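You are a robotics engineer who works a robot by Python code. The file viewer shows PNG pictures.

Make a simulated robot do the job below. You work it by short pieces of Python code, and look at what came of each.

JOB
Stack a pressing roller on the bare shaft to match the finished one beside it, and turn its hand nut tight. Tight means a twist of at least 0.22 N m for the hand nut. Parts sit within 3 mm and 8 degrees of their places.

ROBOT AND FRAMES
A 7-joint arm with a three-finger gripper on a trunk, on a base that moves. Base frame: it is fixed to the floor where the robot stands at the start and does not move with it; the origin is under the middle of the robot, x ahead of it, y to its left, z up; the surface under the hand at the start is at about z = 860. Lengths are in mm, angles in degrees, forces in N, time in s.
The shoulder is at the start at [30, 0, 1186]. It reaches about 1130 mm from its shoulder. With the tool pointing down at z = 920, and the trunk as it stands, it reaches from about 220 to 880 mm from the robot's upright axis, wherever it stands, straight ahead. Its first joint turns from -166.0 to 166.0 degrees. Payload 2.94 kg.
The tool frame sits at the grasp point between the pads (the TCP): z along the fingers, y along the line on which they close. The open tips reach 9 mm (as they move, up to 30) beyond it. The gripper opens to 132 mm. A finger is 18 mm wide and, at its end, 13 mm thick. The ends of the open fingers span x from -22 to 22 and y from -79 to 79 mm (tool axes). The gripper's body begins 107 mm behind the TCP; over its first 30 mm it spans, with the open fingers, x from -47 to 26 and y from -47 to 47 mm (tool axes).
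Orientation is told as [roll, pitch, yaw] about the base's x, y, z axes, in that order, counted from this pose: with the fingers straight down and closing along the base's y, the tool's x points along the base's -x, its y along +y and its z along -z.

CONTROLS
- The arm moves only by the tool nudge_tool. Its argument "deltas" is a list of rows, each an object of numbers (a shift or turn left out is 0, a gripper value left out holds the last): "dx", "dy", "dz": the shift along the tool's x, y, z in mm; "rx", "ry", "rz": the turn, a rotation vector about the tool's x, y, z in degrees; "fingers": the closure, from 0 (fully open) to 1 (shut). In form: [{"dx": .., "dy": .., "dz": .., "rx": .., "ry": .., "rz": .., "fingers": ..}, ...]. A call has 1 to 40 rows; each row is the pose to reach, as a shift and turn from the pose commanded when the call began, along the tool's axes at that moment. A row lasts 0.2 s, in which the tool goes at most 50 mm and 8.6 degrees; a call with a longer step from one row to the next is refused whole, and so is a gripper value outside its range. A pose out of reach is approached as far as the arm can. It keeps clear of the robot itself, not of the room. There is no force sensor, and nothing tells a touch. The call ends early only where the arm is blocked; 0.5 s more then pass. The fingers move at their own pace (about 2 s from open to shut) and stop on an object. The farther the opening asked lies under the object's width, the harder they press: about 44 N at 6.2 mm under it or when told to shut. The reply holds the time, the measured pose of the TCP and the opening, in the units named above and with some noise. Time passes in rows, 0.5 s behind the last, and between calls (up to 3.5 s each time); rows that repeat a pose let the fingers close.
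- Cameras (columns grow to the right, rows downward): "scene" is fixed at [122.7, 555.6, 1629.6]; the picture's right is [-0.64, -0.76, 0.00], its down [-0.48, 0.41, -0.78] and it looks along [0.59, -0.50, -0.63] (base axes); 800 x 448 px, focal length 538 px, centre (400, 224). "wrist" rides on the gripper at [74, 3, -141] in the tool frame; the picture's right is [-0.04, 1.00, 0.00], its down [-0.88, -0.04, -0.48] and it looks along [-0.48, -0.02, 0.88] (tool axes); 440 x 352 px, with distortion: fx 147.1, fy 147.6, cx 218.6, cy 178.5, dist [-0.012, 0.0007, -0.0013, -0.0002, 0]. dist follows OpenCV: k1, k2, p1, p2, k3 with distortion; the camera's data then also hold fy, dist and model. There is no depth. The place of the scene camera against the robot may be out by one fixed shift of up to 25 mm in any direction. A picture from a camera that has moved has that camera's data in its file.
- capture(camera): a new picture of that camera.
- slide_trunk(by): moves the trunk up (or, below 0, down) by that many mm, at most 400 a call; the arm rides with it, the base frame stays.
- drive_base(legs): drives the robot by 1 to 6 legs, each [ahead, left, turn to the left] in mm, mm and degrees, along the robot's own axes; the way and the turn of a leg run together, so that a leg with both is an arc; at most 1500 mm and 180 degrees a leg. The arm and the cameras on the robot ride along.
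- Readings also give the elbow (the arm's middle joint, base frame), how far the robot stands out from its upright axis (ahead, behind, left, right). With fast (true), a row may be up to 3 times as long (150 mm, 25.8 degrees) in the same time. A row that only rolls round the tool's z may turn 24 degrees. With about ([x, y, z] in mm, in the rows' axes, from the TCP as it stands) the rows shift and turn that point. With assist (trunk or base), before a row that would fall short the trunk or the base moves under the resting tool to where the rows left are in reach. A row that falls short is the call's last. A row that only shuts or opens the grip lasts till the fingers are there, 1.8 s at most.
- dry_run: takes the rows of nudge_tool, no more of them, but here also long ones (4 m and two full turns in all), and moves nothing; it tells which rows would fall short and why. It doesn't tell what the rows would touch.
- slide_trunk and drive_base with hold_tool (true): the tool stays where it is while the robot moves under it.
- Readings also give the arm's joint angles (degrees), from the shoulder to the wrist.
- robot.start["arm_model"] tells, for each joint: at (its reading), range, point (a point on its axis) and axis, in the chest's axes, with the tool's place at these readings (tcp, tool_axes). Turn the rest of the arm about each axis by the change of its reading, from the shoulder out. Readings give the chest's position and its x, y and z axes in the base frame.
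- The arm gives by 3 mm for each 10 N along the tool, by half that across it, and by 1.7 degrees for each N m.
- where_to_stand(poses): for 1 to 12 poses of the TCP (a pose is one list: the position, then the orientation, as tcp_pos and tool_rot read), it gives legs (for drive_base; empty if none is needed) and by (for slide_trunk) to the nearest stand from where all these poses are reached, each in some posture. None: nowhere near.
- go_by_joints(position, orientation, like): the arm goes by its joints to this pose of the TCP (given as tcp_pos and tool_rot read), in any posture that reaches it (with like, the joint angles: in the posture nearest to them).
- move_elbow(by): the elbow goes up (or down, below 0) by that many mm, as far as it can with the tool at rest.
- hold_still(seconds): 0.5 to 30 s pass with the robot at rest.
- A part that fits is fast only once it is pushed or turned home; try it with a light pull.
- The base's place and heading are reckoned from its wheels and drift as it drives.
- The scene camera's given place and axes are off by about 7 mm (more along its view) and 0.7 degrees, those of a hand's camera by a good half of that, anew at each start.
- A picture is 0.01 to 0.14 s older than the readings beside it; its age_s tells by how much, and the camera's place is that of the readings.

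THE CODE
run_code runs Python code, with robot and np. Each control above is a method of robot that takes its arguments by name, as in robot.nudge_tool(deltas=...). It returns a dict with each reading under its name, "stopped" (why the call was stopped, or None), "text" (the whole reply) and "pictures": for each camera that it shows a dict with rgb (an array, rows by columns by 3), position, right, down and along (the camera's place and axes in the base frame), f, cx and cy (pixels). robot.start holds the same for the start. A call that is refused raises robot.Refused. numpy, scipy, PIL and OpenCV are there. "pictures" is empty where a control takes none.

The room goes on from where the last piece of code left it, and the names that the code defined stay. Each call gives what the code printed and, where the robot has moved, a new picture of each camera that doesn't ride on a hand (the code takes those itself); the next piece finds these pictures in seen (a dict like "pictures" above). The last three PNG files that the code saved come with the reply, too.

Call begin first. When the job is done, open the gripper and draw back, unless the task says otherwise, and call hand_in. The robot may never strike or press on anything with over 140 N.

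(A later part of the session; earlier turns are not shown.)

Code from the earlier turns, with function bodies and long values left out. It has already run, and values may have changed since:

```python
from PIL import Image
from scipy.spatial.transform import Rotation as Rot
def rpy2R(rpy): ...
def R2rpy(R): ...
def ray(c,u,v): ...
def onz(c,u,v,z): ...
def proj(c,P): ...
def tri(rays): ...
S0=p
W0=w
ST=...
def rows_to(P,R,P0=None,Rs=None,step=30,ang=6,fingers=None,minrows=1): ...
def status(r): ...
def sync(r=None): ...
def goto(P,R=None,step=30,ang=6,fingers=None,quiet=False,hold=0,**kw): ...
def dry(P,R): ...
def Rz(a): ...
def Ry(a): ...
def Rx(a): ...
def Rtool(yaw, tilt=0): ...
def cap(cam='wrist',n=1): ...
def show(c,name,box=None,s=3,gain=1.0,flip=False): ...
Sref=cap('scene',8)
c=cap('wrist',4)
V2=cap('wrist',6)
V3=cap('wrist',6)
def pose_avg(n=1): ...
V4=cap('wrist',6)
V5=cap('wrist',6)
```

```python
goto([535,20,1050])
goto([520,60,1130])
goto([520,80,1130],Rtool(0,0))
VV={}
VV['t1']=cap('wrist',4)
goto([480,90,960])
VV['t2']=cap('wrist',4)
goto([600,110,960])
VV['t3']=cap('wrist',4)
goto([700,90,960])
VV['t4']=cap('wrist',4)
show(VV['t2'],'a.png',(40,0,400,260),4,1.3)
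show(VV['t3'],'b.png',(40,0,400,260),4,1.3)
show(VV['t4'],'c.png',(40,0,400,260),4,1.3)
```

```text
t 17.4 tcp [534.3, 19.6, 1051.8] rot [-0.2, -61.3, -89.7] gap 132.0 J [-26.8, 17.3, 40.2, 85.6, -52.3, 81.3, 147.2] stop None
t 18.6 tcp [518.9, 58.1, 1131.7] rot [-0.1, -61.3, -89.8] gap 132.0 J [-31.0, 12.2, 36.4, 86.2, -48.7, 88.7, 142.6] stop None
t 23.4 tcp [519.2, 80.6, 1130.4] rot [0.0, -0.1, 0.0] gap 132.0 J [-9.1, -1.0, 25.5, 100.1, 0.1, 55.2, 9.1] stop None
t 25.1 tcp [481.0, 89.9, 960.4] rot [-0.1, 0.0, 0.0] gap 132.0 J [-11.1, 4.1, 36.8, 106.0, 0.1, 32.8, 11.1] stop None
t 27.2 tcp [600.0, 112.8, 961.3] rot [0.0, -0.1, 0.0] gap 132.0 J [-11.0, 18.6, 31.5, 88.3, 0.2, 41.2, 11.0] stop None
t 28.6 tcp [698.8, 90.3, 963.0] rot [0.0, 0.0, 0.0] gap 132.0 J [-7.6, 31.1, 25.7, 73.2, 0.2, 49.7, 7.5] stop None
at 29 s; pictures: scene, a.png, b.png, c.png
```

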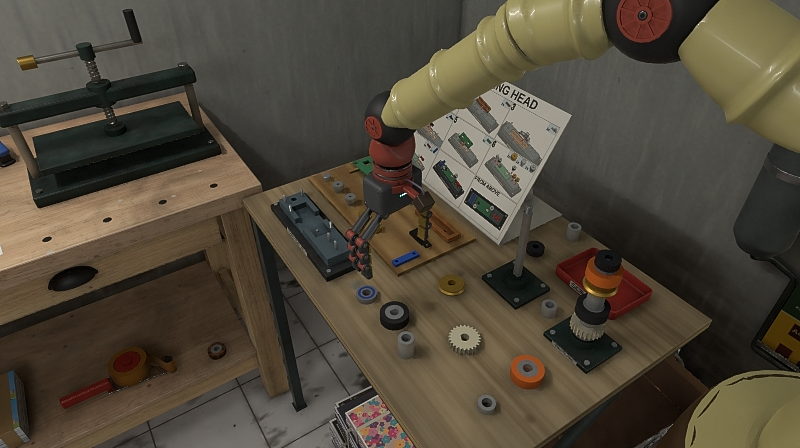

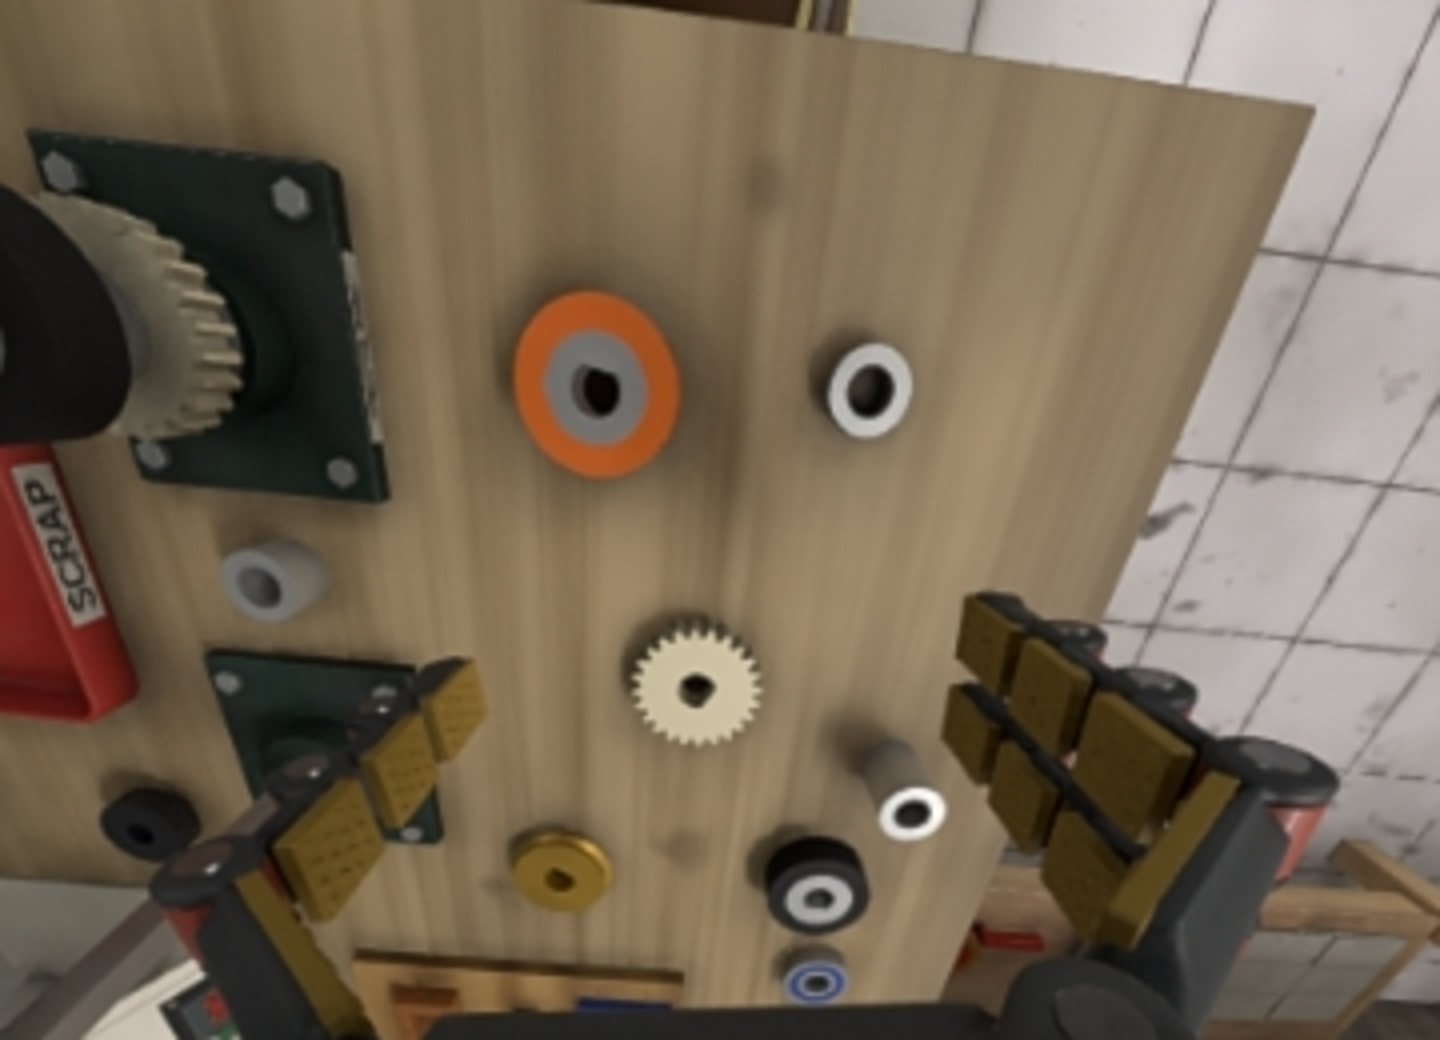

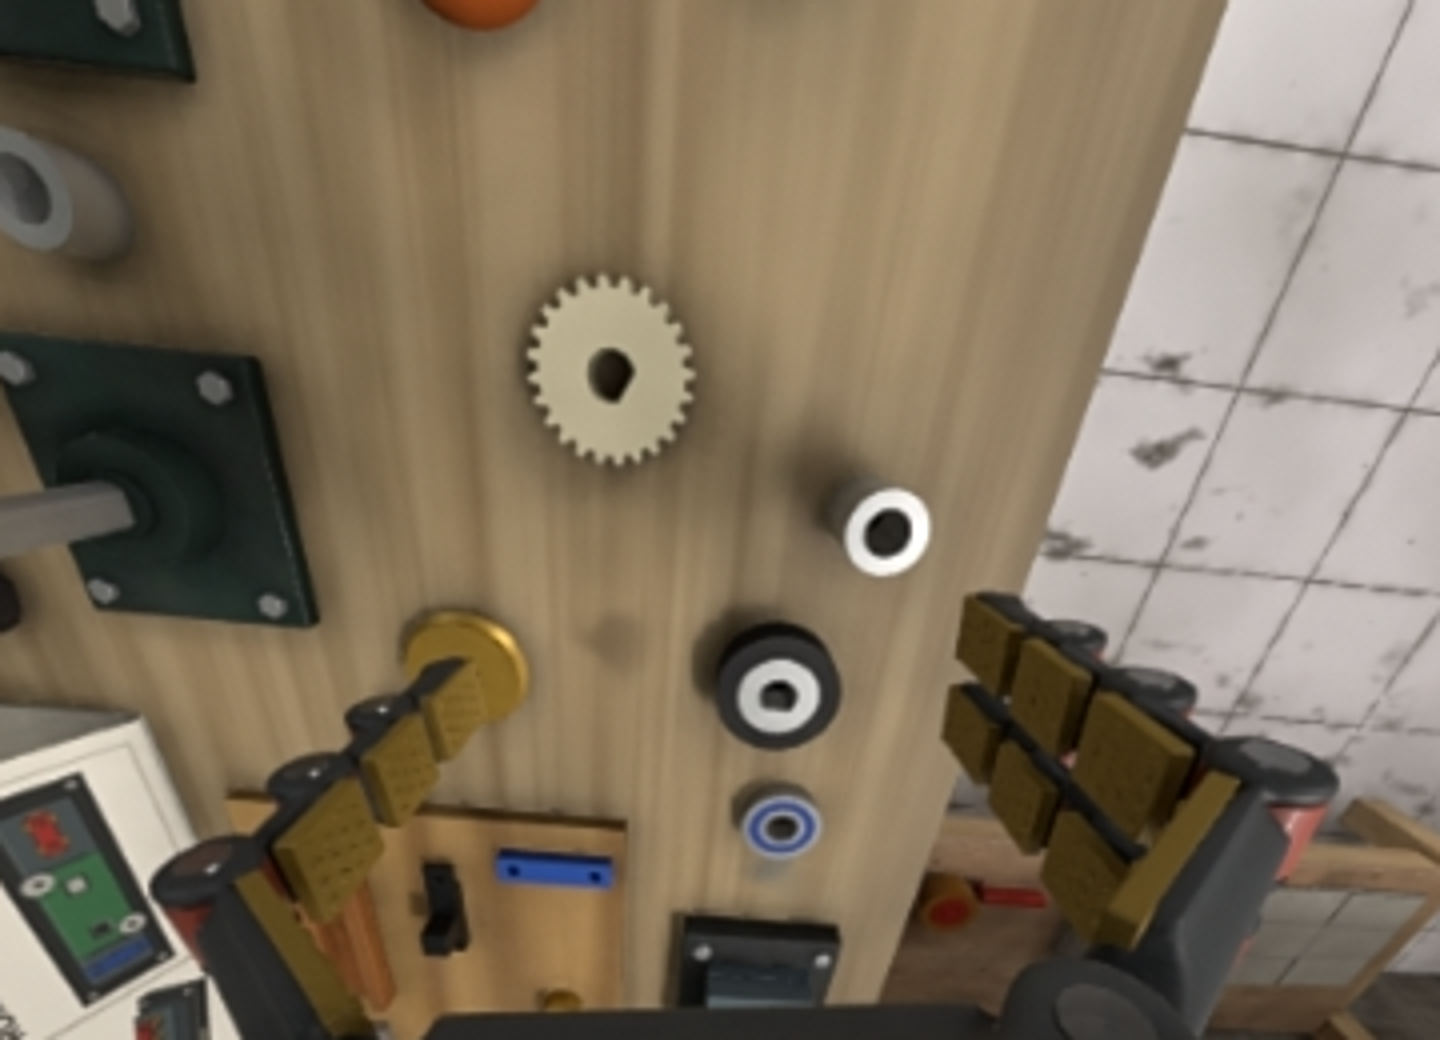

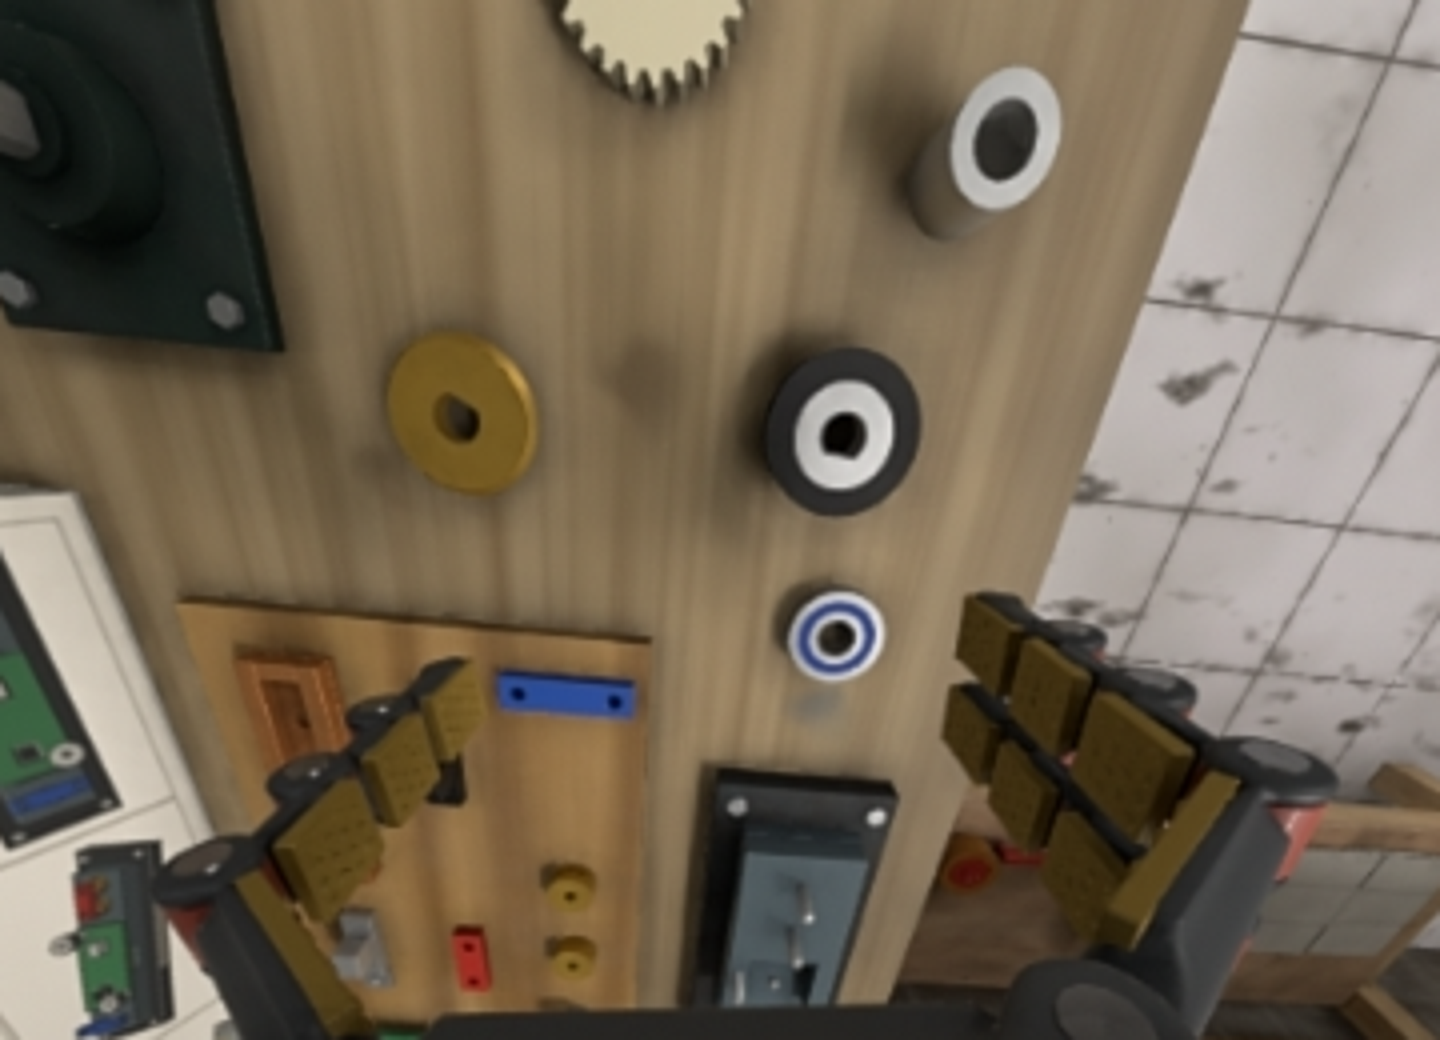

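```python
cs=[robot.capture(camera='wrist')['pictures']['wrist'] for i in range(8)]
print(np.array([c['position'] for c in cs]).std(0).round(2).tolist(), np.array([c['along'] for c in cs]).std(0).round(4).tolist(), cs[0]['position'].tolist(), cs[0]['along'].tolist())
TP={}
def view(name,n=6):
    r=robot.hold_still(seconds=0.5); ST['last']=r
    VV[name]=cap('wrist',n); TP[name]=(np.array(r['tcp_pos']),rpy2R(r['tool_rot']))
    return VV[name]
goto([740,130,940]); view('t5')
goto([620,130,1000],Rtool(45)); view('t6')
goto([560,170,980],Rtool(90)); view('t7')
goto([470,150,960],Rtool(90)); view('t8')
goto([650,170,960],Rtool(90)); view('t9')
goto([560,120,1020],Rtool(0)); view('t10')
goto([560,60,980],Rtool(-45)); view('t11')
goto([650,60,960],Rtool(-90)); view('t12')
goto([480,50,960],Rtool(-90)); view('t13')
show(VV['t7'],'a.png',(40,0,400,260),3,1.3)
show(VV['t12'],'b.png',(40,0,400,260),3,1.3)
```

```text
[0.0, 0.0, 0.0] [0.0, 0.0, 0.0] [625.8, 93.5, 1106.0] [0.4744, -0.0202, -0.88]
t 29.6 tcp [739.6, 130.2, 944.1] rot [-0.1, 0.0, 0.0] gap 132.0 J [-10.3, 39.4, 22.8, 64.6, 0.1, 52.8, 10.3] stop None
t 32.9 tcp [617.5, 130.2, 1002.1] rot [-0.2, -0.3, 44.7] gap 132.0 J [-12.3, 18.4, 29.0, 85.4, 0.2, 46.6, -32.5] stop None
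t 36.0 tcp [560.0, 170.4, 982.7] rot [-0.1, 0.0, 90.0] gap 132.0 J [-17.7, 13.7, 32.2, 92.1, 0.1, 41.6, -72.2] stop None
t 37.8 tcp [469.7, 151.3, 961.3] rot [-0.3, -0.1, 89.9] gap 132.0 J [-18.9, 4.3, 37.3, 104.9, 0.0, 33.0, -71.0] stop None
t 40.1 tcp [649.4, 171.3, 961.3] rot [0.2, -0.1, 89.9] gap 132.0 J [-15.4, 26.2, 28.5, 78.4, 0.1, 46.6, -74.6] stop None
t 43.9 tcp [558.8, 121.1, 1022.6] rot [0.4, 0.0, -0.2] gap 132.0 J [-12.6, 9.3, 31.1, 94.2, 0.5, 44.9, 12.4] stop None
t 46.7 tcp [559.0, 60.6, 981.8] rot [0.2, 0.0, -44.9] gap 132.0 J [-6.3, 10.7, 33.6, 95.3, 0.3, 39.9, 51.0] stop None
t 49.3 tcp [649.7, 61.5, 961.6] rot [0.0, 0.2, -89.9] gap 132.0 J [-5.4, 23.6, 29.8, 81.4, 0.3, 44.9, 95.1] stop None
t 51.4 tcp [479.9, 50.6, 963.8] rot [0.3, 0.1, -89.8] gap 132.0 J [-6.3, 2.5, 37.9, 106.5, 0.3, 32.6, 95.8] stop None
at 52 s; pictures: scene, a.png, b.png
```

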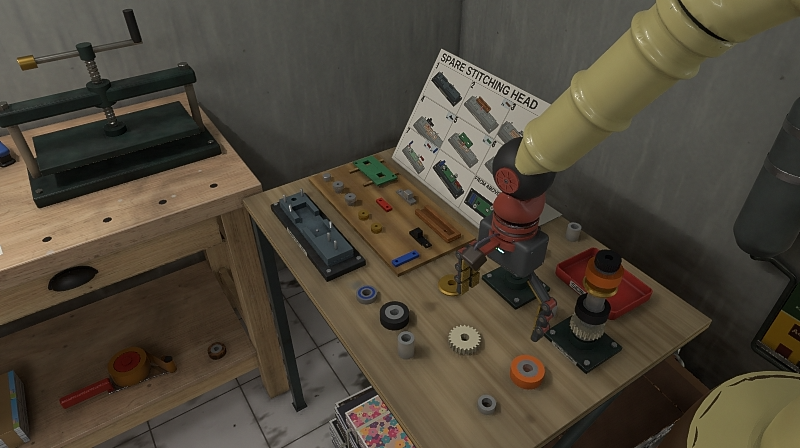

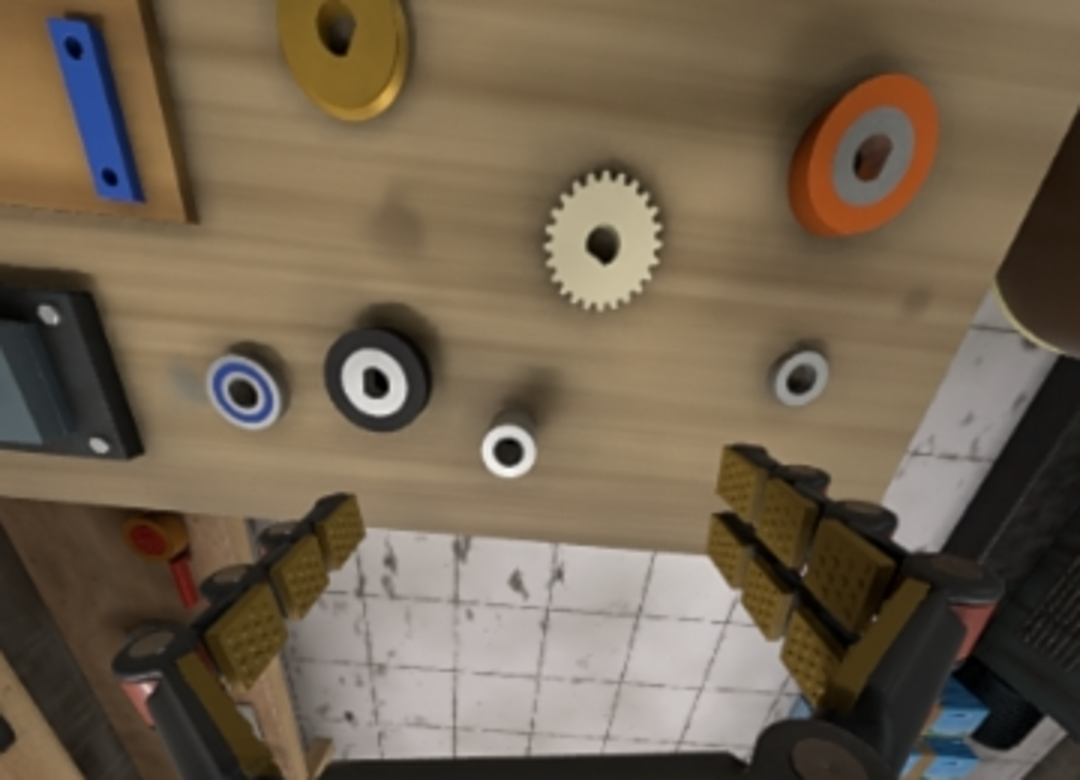

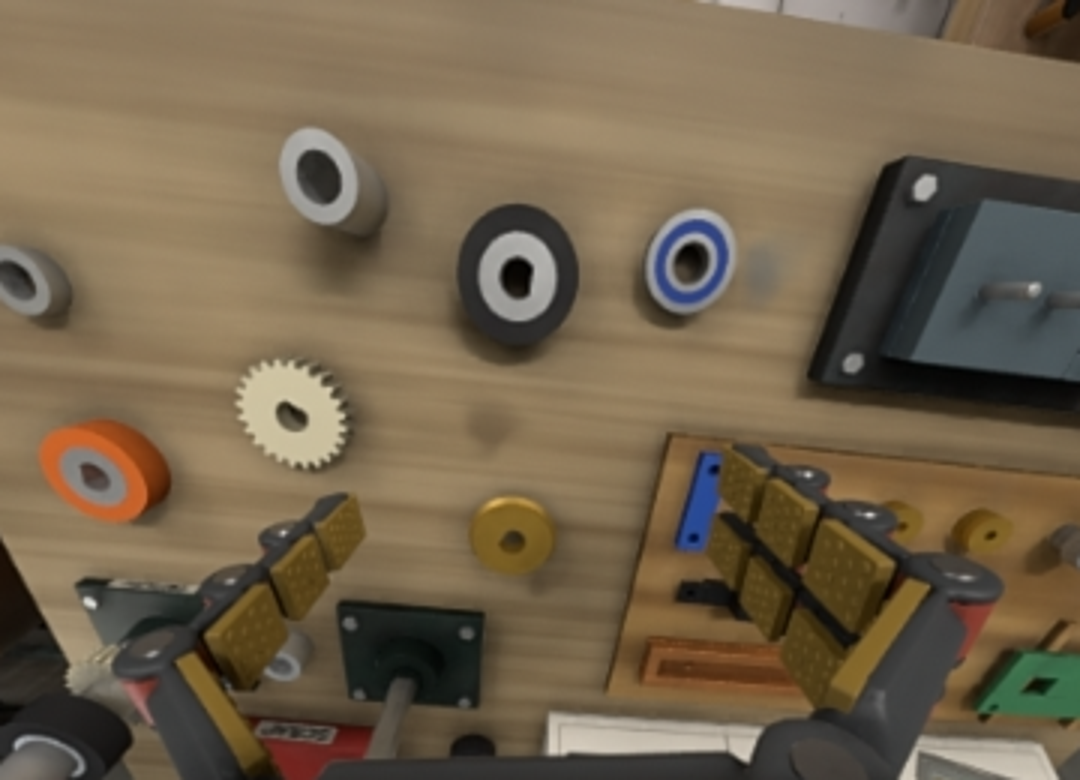

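```python
from scipy.ndimage import map_coordinates, gaussian_filter1d, gaussian_filter
from scipy.optimize import least_squares
def camR(c):
    M=np.stack([c['right'],c['down'],c['along']],1); U,_,Vt=np.linalg.svd(M); return U@Vt
for k in TP:
    P,R=TP[k]; c=VV[k]
    print(k,(R.T@(c['position']-P)).round(2).tolist(),Rot.from_matrix(R.T@camR(c)).as_rotvec(degrees=True).round(2).tolist())
def samp(c,uv,order=3):
    return np.stack([map_coordinates(c['rgb'][...,i].astype(float),[uv[:,1],uv[:,0]],order=order,mode='nearest') for i in range(3)],1)
def ortho(c,ctr,half=35,res=0.2):
    # picture: up=+x, left=+y (as seen from above)
    t=np.arange(-half,half,res)+res/2
    X,Y=np.meshgrid(-t,-t,indexing='ij')
    P=np.stack([ctr[0]+X.ravel(),ctr[1]+Y.ravel(),np.full(X.size,ctr[2])],1)
    uv=proj(c,P); o=samp(c,uv)
    bad=(uv[:,0]<0)|(uv[:,1]<0)|(uv[:,0]>c['rgb'].shape[1]-1)|(uv[:,1]>c['rgb'].shape[0]-1)|((P-c['position'])@c['along']<=0)
    o[bad]=0
    return o.reshape(len(t),len(t),3)
def mosaic(rows,name,gain=1.3):
    im=np.vstack([np.hstack(r) for r in rows]); Image.fromarray(np.clip(im*gain,0,255).astype(np.uint8)).save(name)
def px(k,u,v,s=4,x0=40): return ray(VV[k],x0+(u+.5)/s-.5,(v+.5)/s-.5)
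G={}
G['orange']=tri([px('t2',597,386),px('t7',874,157,3),px('t12',93,476,3)])
G['short']=tri([px('t2',870,390),px('t7',801,378,3),px('t12',14,278,3)])
G['gear']=tri([px('t2',697,688),px('t3',611,373),px('t7',604,243,3),px('t12',292,415,3)])
G['long']=tri([px('t2',912,813),px('t3',887,531),px('t4',1006,139),px('t7',509,451,3),px('t12',318,176,3)])
G['black']=tri([px('t3',778,696),px('t4',844,434),px('t7',375,382,3),px('t12',517,276,3)])
G['bear']=tri([px('t3',781,827),px('t4',837,637),px('t7',243,393,3),px('t12',690,263,3)])
G['brass']=tri([px('t2',560,878),px('t4',457,417),px('t7',337,27,3),px('t12',512,539,3)])
for k in G: print(k,G[k][0],np.round(G[k][1],1))
ks=['t2','t3','t4','t5','t6','t7','t8','t9','t10','t11','t12','t13']
mosaic([[ortho(VV[k],G[n][0],32,0.5) for k in ks] for n in G],'a.png')
```

```text
t5 [74.6, 2.1, -142.1] [-21.94, -22.85, 90.43]
t6 [71.97, 2.66, -141.79] [-21.96, -22.8, 90.39]
t7 [72.41, 3.75, -142.6] [-21.91, -22.94, 90.35]
t8 [74.52, 2.91, -141.3] [-21.92, -22.89, 90.25]
t9 [75.65, 2.87, -141.67] [-21.97, -22.95, 90.48]
t10 [73.5, 1.49, -141.1] [-22.04, -22.79, 90.37]
t11 [73.5, 2.91, -142.67] [-21.97, -22.81, 90.63]
t12 [72.58, 3.38, -142.75] [-21.94, -22.89, 90.54]
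t13 [74.89, 2.76, -141.64] [-21.96, -22.85, 90.48]
orange [401.2  52.8 872.1] [0.7 3.8 4.5]
short [406.7 148.8 863.8] [0.9 4.1 5. ]
gear [520.   79.9 865. ] [1.1 1.6 4.3 4.5]
long [571.5 173.5 895.6] [1.4 1.1 3.4 4.5 4.5]
black [643.1 138.7 874.5] [0.7 3.8 5.2 4.7]
bear [723.4 141.9 864.7] [1.  3.6 4.9 4. ]
brass [631.4  -1.4 864.6] [0.8 3.7 4.8 4.8]
at 52 s; pictures: a.png
```

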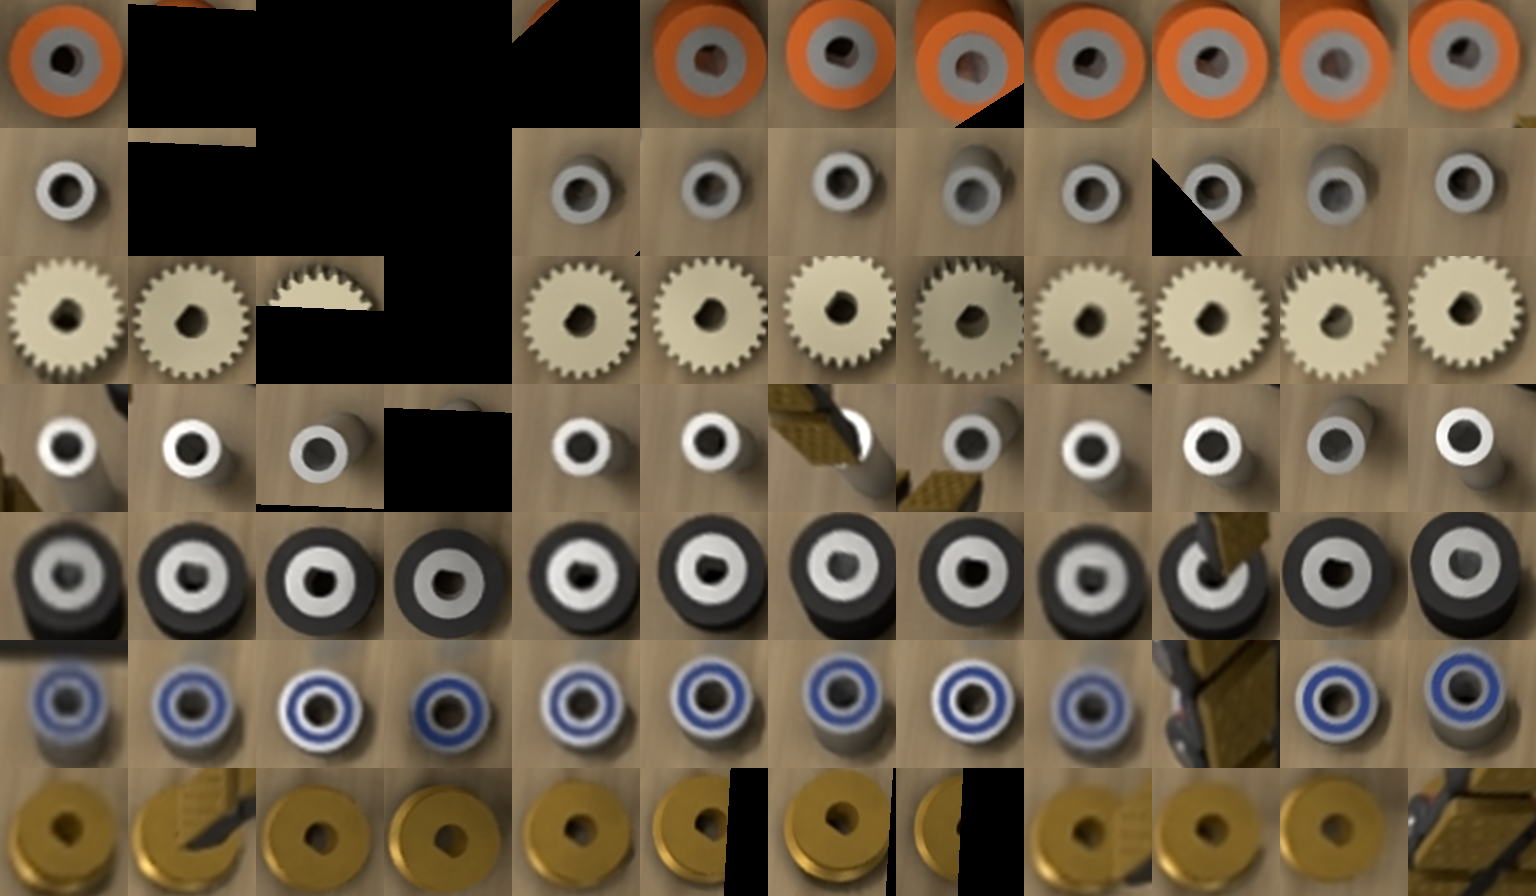

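```python
for i in range(8):
    r=robot.hold_still(seconds=0.5); c=robot.capture(camera='wrist')['pictures']['wrist']
    print(r['tcp_pos'],r['tool_rot'],r['finger_gap'],c['position'].tolist(),c['along'].tolist(),r['joint angles'],r['chest position'])
print(r['text'])
print(ST['P'],R2rpy(ST['R']))
```

```text
[479.0, 50.1, 963.6] [0.0, 0.1, -89.8] 132.0 [483.1, 124.5, 1105.8] [-0.0189, -0.4724, -0.8811] [-6.2, 2.6, 37.9, 106.4, 0.4, 32.9, 95.7] [4.1, 0.4, 1190.1]
[479.0, 50.1, 963.6] [0.0, 0.1, -89.8] 132.0 [483.1, 124.5, 1105.7] [-0.0188, -0.4724, -0.8812] [-6.2, 2.6, 37.9, 106.4, 0.4, 32.9, 95.7] [4.1, 0.4, 1190.1]
[479.0, 50.1, 963.6] [0.0, 0.1, -89.8] 132.0 [483.1, 124.5, 1105.7] [-0.0188, -0.4724, -0.8812] [-6.2, 2.6, 37.9, 106.4, 0.4, 32.9, 95.7] [4.1, 0.4, 1190.1]
[479.0, 50.1, 963.6] [0.0, 0.1, -89.8] 132.0 [483.1, 124.5, 1105.7] [-0.0188, -0.4724, -0.8812] [-6.2, 2.6, 37.9, 106.4, 0.4, 32.9, 95.7] [4.1, 0.4, 1190.1]
[479.0, 50.1, 963.6] [0.0, 0.1, -89.8] 132.0 [483.1, 124.5, 1105.7] [-0.0188, -0.4724, -0.8812] [-6.2, 2.6, 37.9, 106.4, 0.4, 32.9, 95.7] [4.1, 0.4, 1190.1]
[479.0, 50.1, 963.6] [0.0, 0.1, -89.8] 132.0 [483.1, 124.5, 1105.7] [-0.0188, -0.4724, -0.8812] [-6.2, 2.6, 37.9, 106.4, 0.4, 32.9, 95.7] [4.1, 0.4, 1190.1]
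[479.0, 50.1, 963.6] [0.0, 0.1, -89.8] 132.0 [483.1, 124.5, 1105.7] [-0.0188, -0.4724, -0.8812] [-6.2, 2.6, 37.9, 106.4, 0.4, 32.9, 95.7] [4.1, 0.4, 1190.1]
[479.0, 50.1, 963.6] [0.0, 0.1, -89.8] 132.0 [483.1, 124.5, 1105.7] [-0.0188, -0.4724, -0.8812] [-6.2, 2.6, 37.9, 106.4, 0.4, 32.9, 95.7] [4.1, 0.4, 1190.1]
time_s: 56.0
tcp_pos: [479.0, 50.1, 963.6]
tool_rot: [0.0, 0.1, -89.8]
finger_gap: 132.0
joint angles: [-6.2, 2.6, 37.9, 106.4, 0.4, 32.9, 95.7]
elbow: [216.9, 20.0, 1558.1]
trunk travel left (down, up): [-254.0, 286.0]
robot x, y, heading: [0.8, 0.5, -0.1]
stands out: [568.0, 270.0, 276.0, 270.0]
chest position: [4.1, 0.4, 1190.1]
chest axes: [[1.0, 0.0, -0.0038], [0.0, 1.0, -0.0013], [0.0038, 0.0013, 1.0]]
[480.  50. 960.] [  0.   0. -90.]
at 56 s; pictures: scene
```

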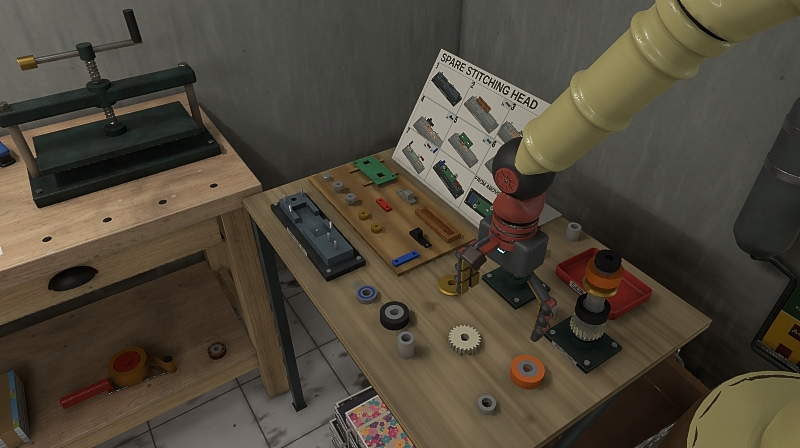

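```python
def edge_circle(c,ctr,r,w=3.0,n=72,feat=None,sign=None,iters=2,a0=0,a1=360):
    ctr=np.array(ctr,float).copy()
    for it in range(iters):
        ang=np.radians(np.linspace(a0,a1,n,endpoint=False)); rr=np.arange(r-w,r+w+.01,0.1)
        P=np.stack([ctr[0]+np.outer(np.cos(ang),rr),ctr[1]+np.outer(np.sin(ang),rr),np.full((n,len(rr)),ctr[2])],2)
        uv=proj(c,P.reshape(-1,3))
        H,W=c['rgb'].shape[:2]
        if (uv<2).any() or (uv[:,0]>W-3).any() or (uv[:,1]>H-3).any(): return None
        I=samp(c,uv).reshape(n,len(rr),3)
        f=I@np.array(feat if feat is not None else [1/3,1/3,1/3])
        g=gaussian_filter1d(f,3,axis=1,order=1,mode='nearest')*10
        g=np.abs(g) if sign is None else g*sign
        j=g.argmax(1); st=g.max(1)
        ok=(j>1)&(j<len(rr)-2)&(st>0.3*np.median(st))
        E=P[np.arange(n),j][ok]
        if ok.sum()<n*0.5: return None
        s=least_squares(lambda q:np.hypot(E[:,0]-q[0],E[:,1]-q[1])-q[2],[ctr[0],ctr[1],r],loss='cauchy',f_scale=0.3)
        ctr[:2]=s.x[:2]; r=s.x[2]; w=min(w,2.0)
    res=np.hypot(E[:,0]-ctr[0],E[:,1]-ctr[1])-r
    inl=np.abs(res)<0.6
    return dict(ctr=ctr,r=r,inl=inl.sum()/n,rms=res[inl].std(),uv=proj(c,E[inl]),cuv=proj(c,ctr)[0])
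spec={'orange':(17.5,[1,-.3,-.7],1,7),'black':(17.5,None,-1,7),'long':(14,None,-1,6),'short':(14,[-1,0,1.2],-1,6),'bear':(16,[1,0,-1],1,6)}
OBS=[]
for n,(rad,feat,sg,w) in spec.items():
    for k in ks:
        # coarse search over start offsets
        best=None
        for dx in (-4,0,4):
            for dy in (-5,0,3):
                e=edge_circle(VV[k],G[n][0]+[dx,dy,0],rad,3,36,feat,sg,2)
                if e and abs(e['r']-rad)<2.5 and (best is None or e['inl']-e['rms']>best['inl']-best['rms']): best=e
        if best and best['inl']>0.8:
            e=edge_circle(VV[k],best['ctr'],best['r'],2,72,feat,sg,2)
            if e and e['inl']>0.85:
                OBS.append((n,k,e)); print(n,k,e['ctr'],round(e['r'],2),round(e['inl'],2),round(e['rms'],2))
```

```text
orange t2 [402.5  51.5 872.1] 17.43 1.0 0.15
orange t7 [402.6  49.3 872.1] 17.61 1.0 0.09
orange t8 [406.5  47.8 872.1] 17.51 1.0 0.11
orange t10 [401.1  51.7 872.1] 17.38 1.0 0.11
orange t11 [401.5  54.6 872.1] 17.42 1.0 0.07
orange t12 [400.6  56.8 872.1] 17.45 1.0 0.13
orange t13 [406.1  56.7 872.1] 17.32 1.0 0.14
black t2 [643.9 136.8 874.5] 17.6 1.0 0.17
black t3 [642.8 138.5 874.5] 17.58 1.0 0.15
black t4 [640.2 138.7 874.5] 17.52 1.0 0.13
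black t5 [639.2 138.3 874.5] 17.5 1.0 0.1
black t6 [643.5 135.5 874.5] 17.42 1.0 0.2
black t7 [646.6 134.9 874.5] 17.54 1.0 0.12
black t8 [648.3 133.1 874.5] 17.46 1.0 0.16
black t9 [645.2 132.3 874.5] 17.5 1.0 0.13
black t10 [641.8 136.8 874.5] 17.38 1.0 0.22
black t12 [644.7 142.4 874.5] 17.5 1.0 0.12
black t13 [649.6 142.  874.5] 17.54 1.0 0.11
long t2 [572.1 172.  895.6] 14.35 1.0 0.13
long t3 [571.3 173.6 895.6] 14.31 1.0 0.13
long t4 [568.3 174.1 895.6] 14.36 1.0 0.09
long t6 [572.  170.6 895.6] 14.26 1.0 0.16
long t7 [574.6 170.1 895.6] 14.31 1.0 0.11
long t9 [573.6 167.5 895.6] 14.25 0.97 0.12
long t10 [570.5 171.8 895.6] 14.25 1.0 0.16
long t11 [572.4 175.2 895.6] 14.35 1.0 0.15
long t12 [572.8 177.4 895.6] 14.33 1.0 0.11
long t13 [577.2 177.1 895.6] 14.35 1.0 0.09
short t2 [407.3 147.9 863.8] 14.62 1.0 0.12
short t6 [405.4 146.4 863.8] 14.54 1.0 0.13
short t7 [407.9 145.3 863.8] 14.51 1.0 0.17
short t8 [411.8 143.6 863.8] 14.54 1.0 0.15
short t9 [404.8 142.8 863.8] 14.48 0.99 0.19
short t10 [405.8 147.2 863.8] 14.42 1.0 0.14
short t12 [404.8 152.6 863.8] 14.52 0.99 0.16
short t13 [411.1 152.6 863.8] 14.56 1.0 0.14
bear t3 [723.1 141.6 864.7] 17.62 0.96 0.27
bear t4 [720.6 142.  864.7] 17.07 0.99 0.16
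bear t5 [719.3 141.5 864.7] 16.94 1.0 0.11
bear t6 [723.4 138.8 864.7] 17.59 1.0 0.16
bear t7 [727.  138.4 864.7] 17.01 0.99 0.28
bear t9 [725.3 135.7 864.7] 16.77 1.0 0.11
bear t10 [721.3 140.2 864.7] 18.15 1.0 0.2
bear t12 [725.2 145.5 864.7] 16.74 1.0 0.12
bear t13 [731.3 145.2 864.7] 16.85 1.0 0.15
at 56 s; pictures: none, as the robot has not moved
```

```python
def corr(c,h,d=None):
    R=camR(c); P=c['position']+R@h[:3]; R2=R@Rot.from_rotvec(h[3:6],degrees=True).as_matrix()
    if d is not None:
        P=P+d[:3]; R2=Rot.from_rotvec(d[3:6],degrees=True).as_matrix()@R2
    o=dict(c); o.update(position=P,right=R2[:,0],down=R2[:,1],along=R2[:,2]); return o
names=list(spec)
def solve(perview=False):
    def f(q):
        h=q[:6]; out=[]
        D=q[6+3*len(names):].reshape(-1,6) if perview else None
        cams={k:corr(VV[k],h,D[i] if perview else None) for i,k in enumerate(ks)}
        for n,k,e in OBS:
            i=names.index(n); out+=list(proj(cams[k],q[6+3*i:9+3*i])[0]-e['cuv'])
        if perview: out+=list((D*[.1,.1,.1,1,1,1]).ravel())
        return np.array(out)
    q0=np.r_[np.zeros(6),np.concatenate([G[n][0] for n in names]),np.zeros(6*len(ks) if perview else 0)]
    s=least_squares(f,q0); 
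    cov=np.linalg.inv(s.jac.T@s.jac)*np.mean(s.fun[:2*len(OBS)]**2)
    print('rms px',np.sqrt(np.mean(s.fun[:2*len(OBS)]**2)),'h',s.x[:6].round(2).tolist(),'sd',np.sqrt(np.diag(cov))[:9].round(2).tolist())
    for i,n in enumerate(names): print(n,s.x[6+3*i:9+3*i])
    return s
s1=solve(); s2=solve(True); print(s2.x[6+3*len(names):].reshape(-1,6).round(2).tolist())
```

```text
rms px 0.4626185101370618 h [0.21, 28.89, -45.62, -0.22, 0.08, -0.22] sd [0.44, 25.1, 46.94, 0.14, 0.08, 0.08, 0.4, 0.33, 53.27]
orange [408.   53.2 932.8]
black [644.6 137.6 933.8]
long [574.2 171.6 954.1]
short [412.6 146.3 925.4]
bear [722.5 140.9 926. ]
rms px 0.028586514052376333 h [0.63, 4.6, -2.05, -0.4, 0.03, -0.3] sd [0.11, 20.4, 37.83, 0.02, 0.03, 0.06, 0.21, 0.23, 42.97]
orange [408.5  53.4 884. ]
black [644.8 137.7 883.8]
long [574.3 171.9 903.6]
short [412.8 146.3 875.9]
bear [722.8 141.1 875.5]
[[1.0, 0.47, -0.62, 0.01, -0.01, 0.01], [-0.32, -0.8, 0.06, -0.03, -0.0, 0.02], [0.43, 0.02, -0.44, 0.0, -0.01, 0.04], [0.38, -0.35, 0.27, -0.01, -0.02, -0.0], [-0.38, -0.6, 0.11, -0.02, 0.06, 0.02], [0.23, -1.39, -0.45, -0.06, 0.01, -0.04], [-0.27, 0.1, 0.51, 0.03, -0.01, -0.05], [-0.4, 1.3, 0.03, 0.05, -0.02, -0.03], [-0.14, 0.36, 0.83, 0.01, -0.01, -0.03], [0.01, 0.73, 0.03, 0.03, -0.0, -0.02], [-0.09, 0.27, -0.29, -0.0, -0.0, 0.01], [-0.43, -0.12, -0.06, -0.01, 0.01, 0.07]]
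at 56 s; pictures: none, as the robot has not moved
```

```python
HE_p=np.mean([TP[k][1].T@(VV[k]['position']-TP[k][0]) for k in TP],0)
HE_R=Rot.from_matrix([TP[k][1].T@camR(VV[k]) for k in TP]).mean().as_matrix()
print(HE_p.round(2).tolist(),HE_R.round(3).tolist())
def tool_of(c):
    R=camR(c)@HE_R.T; return c['position']-R@HE_p,R
cmd={'t2':[480,90,960],'t3':[600,110,960],'t4':[700,90,960],'t5':[740,130,940],'t6':[620,130,1000],'t7':[560,170,980],'t8':[470,150,960],'t9':[650,170,960],'t10':[560,120,1020],'t11':[560,60,980],'t12':[650,60,960],'t13':[480,50,960]}
D=s2.x[6+3*len(names):].reshape(-1,6)
for i,k in enumerate(ks):
    P,R=tool_of(corr(VV[k],np.zeros(6),D[i]))
    print(k,'vis-cmd',P-cmd[k],'camread-cmd',tool_of(VV[k])[0]-cmd[k],'tcpread-cmd',TP[k][0]-cmd[k] if k in TP else '',R2rpy(R).round(2).tolist())
```

```text
[73.73, 2.76, -141.96] [[-0.044, -0.879, -0.476], [0.999, -0.039, -0.02], [-0.001, -0.476, 0.879]]
t2 vis-cmd [1.3 0.2 0.6] camread-cmd [ 0.2 -0.3  1.2] tcpread-cmd  [-0.0, 0.03, -0.08]
t3 vis-cmd [0.7 2.9 0.8] camread-cmd [1.1 3.7 0.8] tcpread-cmd  [-0.09, -0.01, -0.04]
t4 vis-cmd [-0.2  0.8  3.5] camread-cmd [-0.6  0.7  4. ] tcpread-cmd  [0.02, 0.05, -0.02]
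t5 vis-cmd [1.  1.2 3.7] camread-cmd [0.6 1.5 3.4] tcpread-cmd [1.5 2.2 3.3] [-0.02, 0.0, 0.01]
t6 vis-cmd [-1.8  0.8  2. ] camread-cmd [-1.2  1.4  2. ] tcpread-cmd [-2.4  0.2  2.2] [-0.15, -0.21, 44.77]
t7 vis-cmd [-0.8  0.1  3. ] camread-cmd [-1.   1.7  3.6] tcpread-cmd [-0.2  0.3  2.9] [-0.09, 0.04, 89.82]
t8 vis-cmd [-0.5  0.4  1.1] camread-cmd [-0.3  0.2  0.6] tcpread-cmd [-0.1  1.   1.2] [-0.09, -0.03, 89.82]
t9 vis-cmd [-0.6  1.1  1.5] camread-cmd [-0.3 -0.3  1.4] tcpread-cmd [-0.3  1.5  1.6] [-0.06, -0.01, 89.81]
t10 vis-cmd [-0.7  0.8  2.4] camread-cmd [-0.5  0.4  1.5] tcpread-cmd [-0.8  1.4  2.4] [0.29, -0.02, 0.05]
t11 vis-cmd [0.9 1.2 2.5] camread-cmd [0.9 0.4 2.5] tcpread-cmd [0.7 0.4 1.8] [0.21, 0.16, -44.99]
t12 vis-cmd [0.4 0.6 1.7] camread-cmd [0.5 0.4 2. ] tcpread-cmd [0.  1.5 1.2] [0.0, 0.2, -89.79]
t13 vis-cmd [-0.2  1.1  3.6] camread-cmd [0.2 1.3 3.7] tcpread-cmd [0.2 0.1 4. ] [0.01, 0.2, -89.77]
at 56 s; pictures: none, as the robot has not moved
```

```python
H=np.r_[0.63,4.6,-2.05,-0.4,0.03,-0.3]
goto([520,70,1130])
goto([545,20,1130],Rtool(0))
goto([545,-12,1130],Rtool(90)); view('s1')
goto([545,-12,1050]); view('s2')
goto([545,-12,1000]); view('s3')
show(VV['s2'],'a.png',(120,20,320,200),5,1.3)
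show(VV['s3'],'b.png',(120,20,320,200),5,1.3)
```

```text
t 57.6 tcp [521.1, 69.1, 1132.0] rot [0.1, 0.2, -89.8] gap 132.0 J [-7.8, -1.6, 26.3, 99.5, 0.2, 55.5, 97.5] stop None
t 60.9 tcp [542.5, 20.5, 1131.7] rot [0.2, 0.1, 0.4] gap 132.0 J [-2.0, 1.0, 25.8, 96.6, 0.4, 56.5, 1.4] stop None
t 64.4 tcp [544.4, -12.4, 1131.0] rot [0.0, 0.0, 90.0] gap 132.0 J [1.5, 0.9, 26.0, 96.6, 0.1, 56.4, -91.5] stop None
t 66.0 tcp [544.0, -11.3, 1050.2] rot [0.0, 0.0, 89.7] gap 132.0 J [1.4, 4.3, 30.6, 98.1, 0.0, 46.7, -91.2] stop None
t 67.4 tcp [543.2, -12.5, 1001.3] rot [0.1, 0.0, 89.8] gap 132.0 J [1.5, 7.1, 33.4, 98.2, 0.0, 41.1, -91.4] stop None
at 68 s; pictures: scene, a.png, b.png
```

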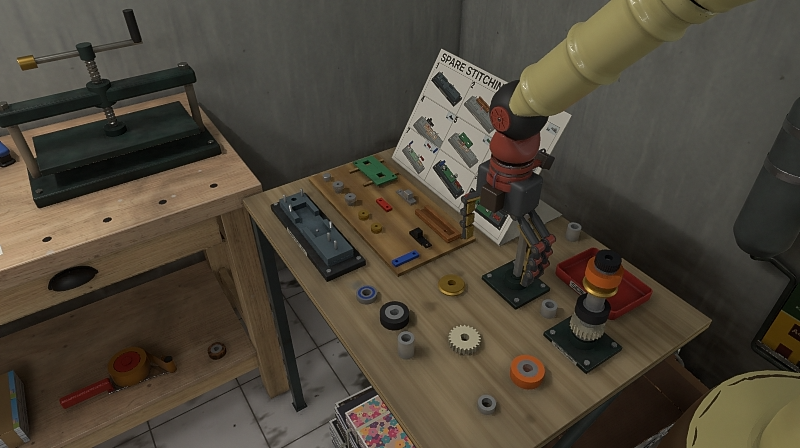

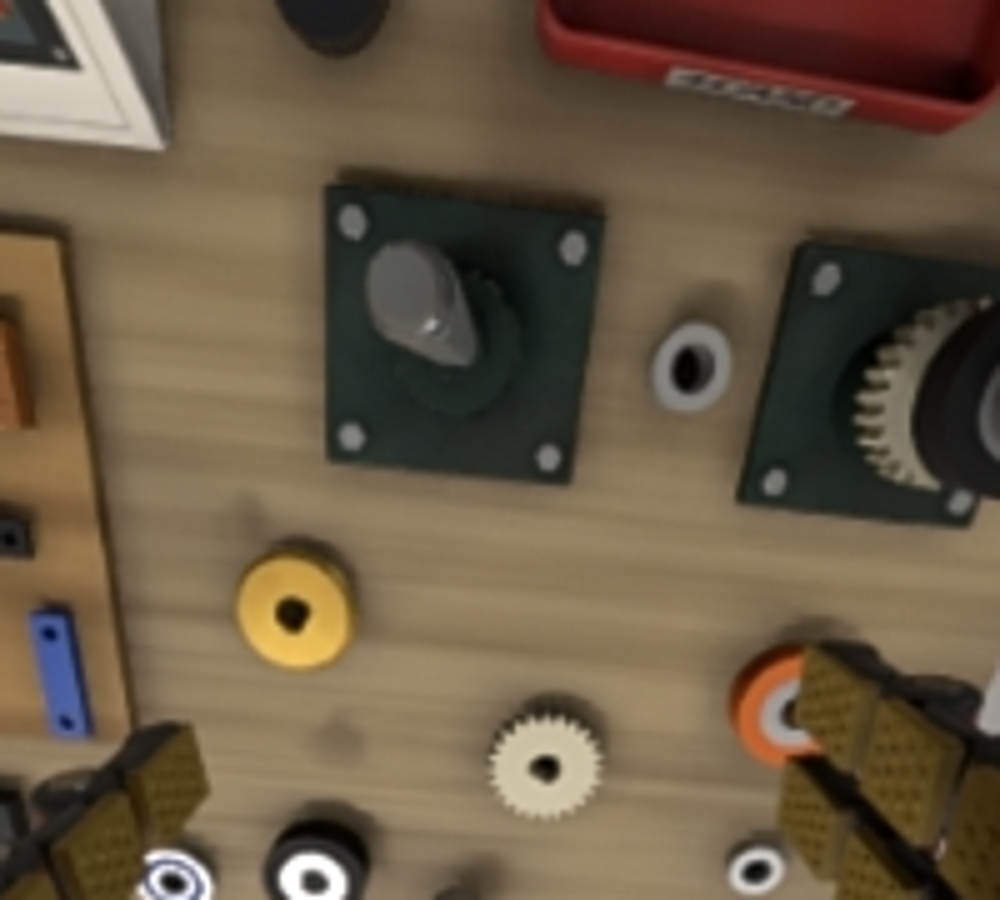

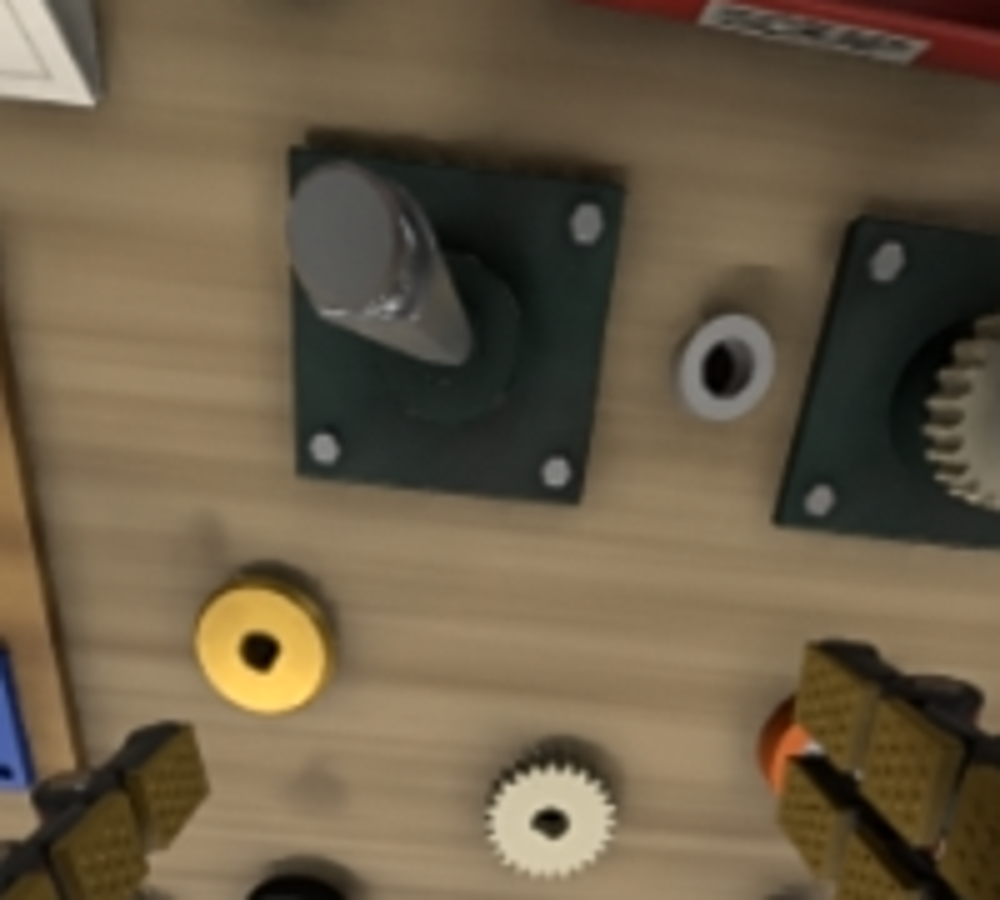

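```python
def C(k): return corr(VV[k],H)
def pz(k,u,v,s,x0,y0): return ray(C(k),x0+(u+.5)/s-.5,y0+(v+.5)/s-.5)
print('tip',tri([pz('s2',404,287,5,120,20),pz('s3',341,229,5,120,20),ray(corr(V4,H),290-(338+.5)/6-.5,260-(497+.5)/6-.5)]))
print('bolt',tri([pz('s2',572,248,5,120,20),pz('s3',586,223,5,120,20),pz('t3',8,368,4,40,0)]))
print('bolt',tri([pz('s2',548,458,5,120,20),pz('s3',556,472,5,120,20),pz('t3',213,388,4,40,0)]))
print('bolt',tri([pz('s2',351,436,5,120,20),pz('s3',324,449,5,120,20),pz('t3',272,605,4,40,0),pz('t4',225,311,4,40,0)]))
print('bolt',tri([pz('s2',351,221,5,120,20),pz('t3',102,591,4,40,0),pz('t4',14,291,4,40,0)]))
print(C('s3')['position'])
```

```text
tip (array([ 554.8,  -96.8, 1059.2]), [0.9238306850374088, 0.929528777195196, 0.07653898263878914])
bolt (array([ 512.5, -124.6,  877.5]), [0.5815100516443013, 0.6314692812945937, 0.23519216130068668])
bolt (array([521.5, -57.2, 876.1]), [0.7147432042748844, 0.7576680710971804, 0.4312668328223395])
bolt (array([598.7, -67.8, 876.5]), [0.23674312418094337, 0.42235416758553335, 0.5110110227727607, 0.4856462544173607])
bolt (array([ 589.8, -134.8,  877.2]), [0.2695687440934782, 0.6574447288150279, 0.47816455799798835])
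[ 540.5  -83.7 1147.2]
at 68 s; pictures: none, as the robot has not moved
```

```python
goto([560,-24.5,990],hold=2); view('s4')
goto([560,-10,990],hold=2); view('s5')
goto([575,-15,990],hold=2); view('s6')
SH=np.array([555.5,-96.3])
mosaic([[ortho(C(k),[*SH,z],15,0.08) for k in ['s3','s4','s5','s6']] for z in (1059,1046,893)],'a.png',1.8)
```

```text
t 68.9 tcp [558.1, -25.8, 991.5] rot [0.0, 0.0, 89.8] gap 132.0 J [2.9, 9.9, 33.3, 95.7, 0.0, 40.9, -92.8] stop None
t 70.2 tcp [558.1, -11.3, 991.0] rot [0.1, 0.1, 89.8] gap 132.0 J [1.2, 9.7, 33.3, 95.9, 0.0, 40.9, -91.1] stop None
t 71.7 tcp [574.0, -15.9, 990.9] rot [0.2, 0.0, 89.8] gap 132.0 J [1.8, 11.7, 32.6, 93.6, 0.0, 41.9, -91.6] stop None
at 72 s; pictures: scene, a.png
```

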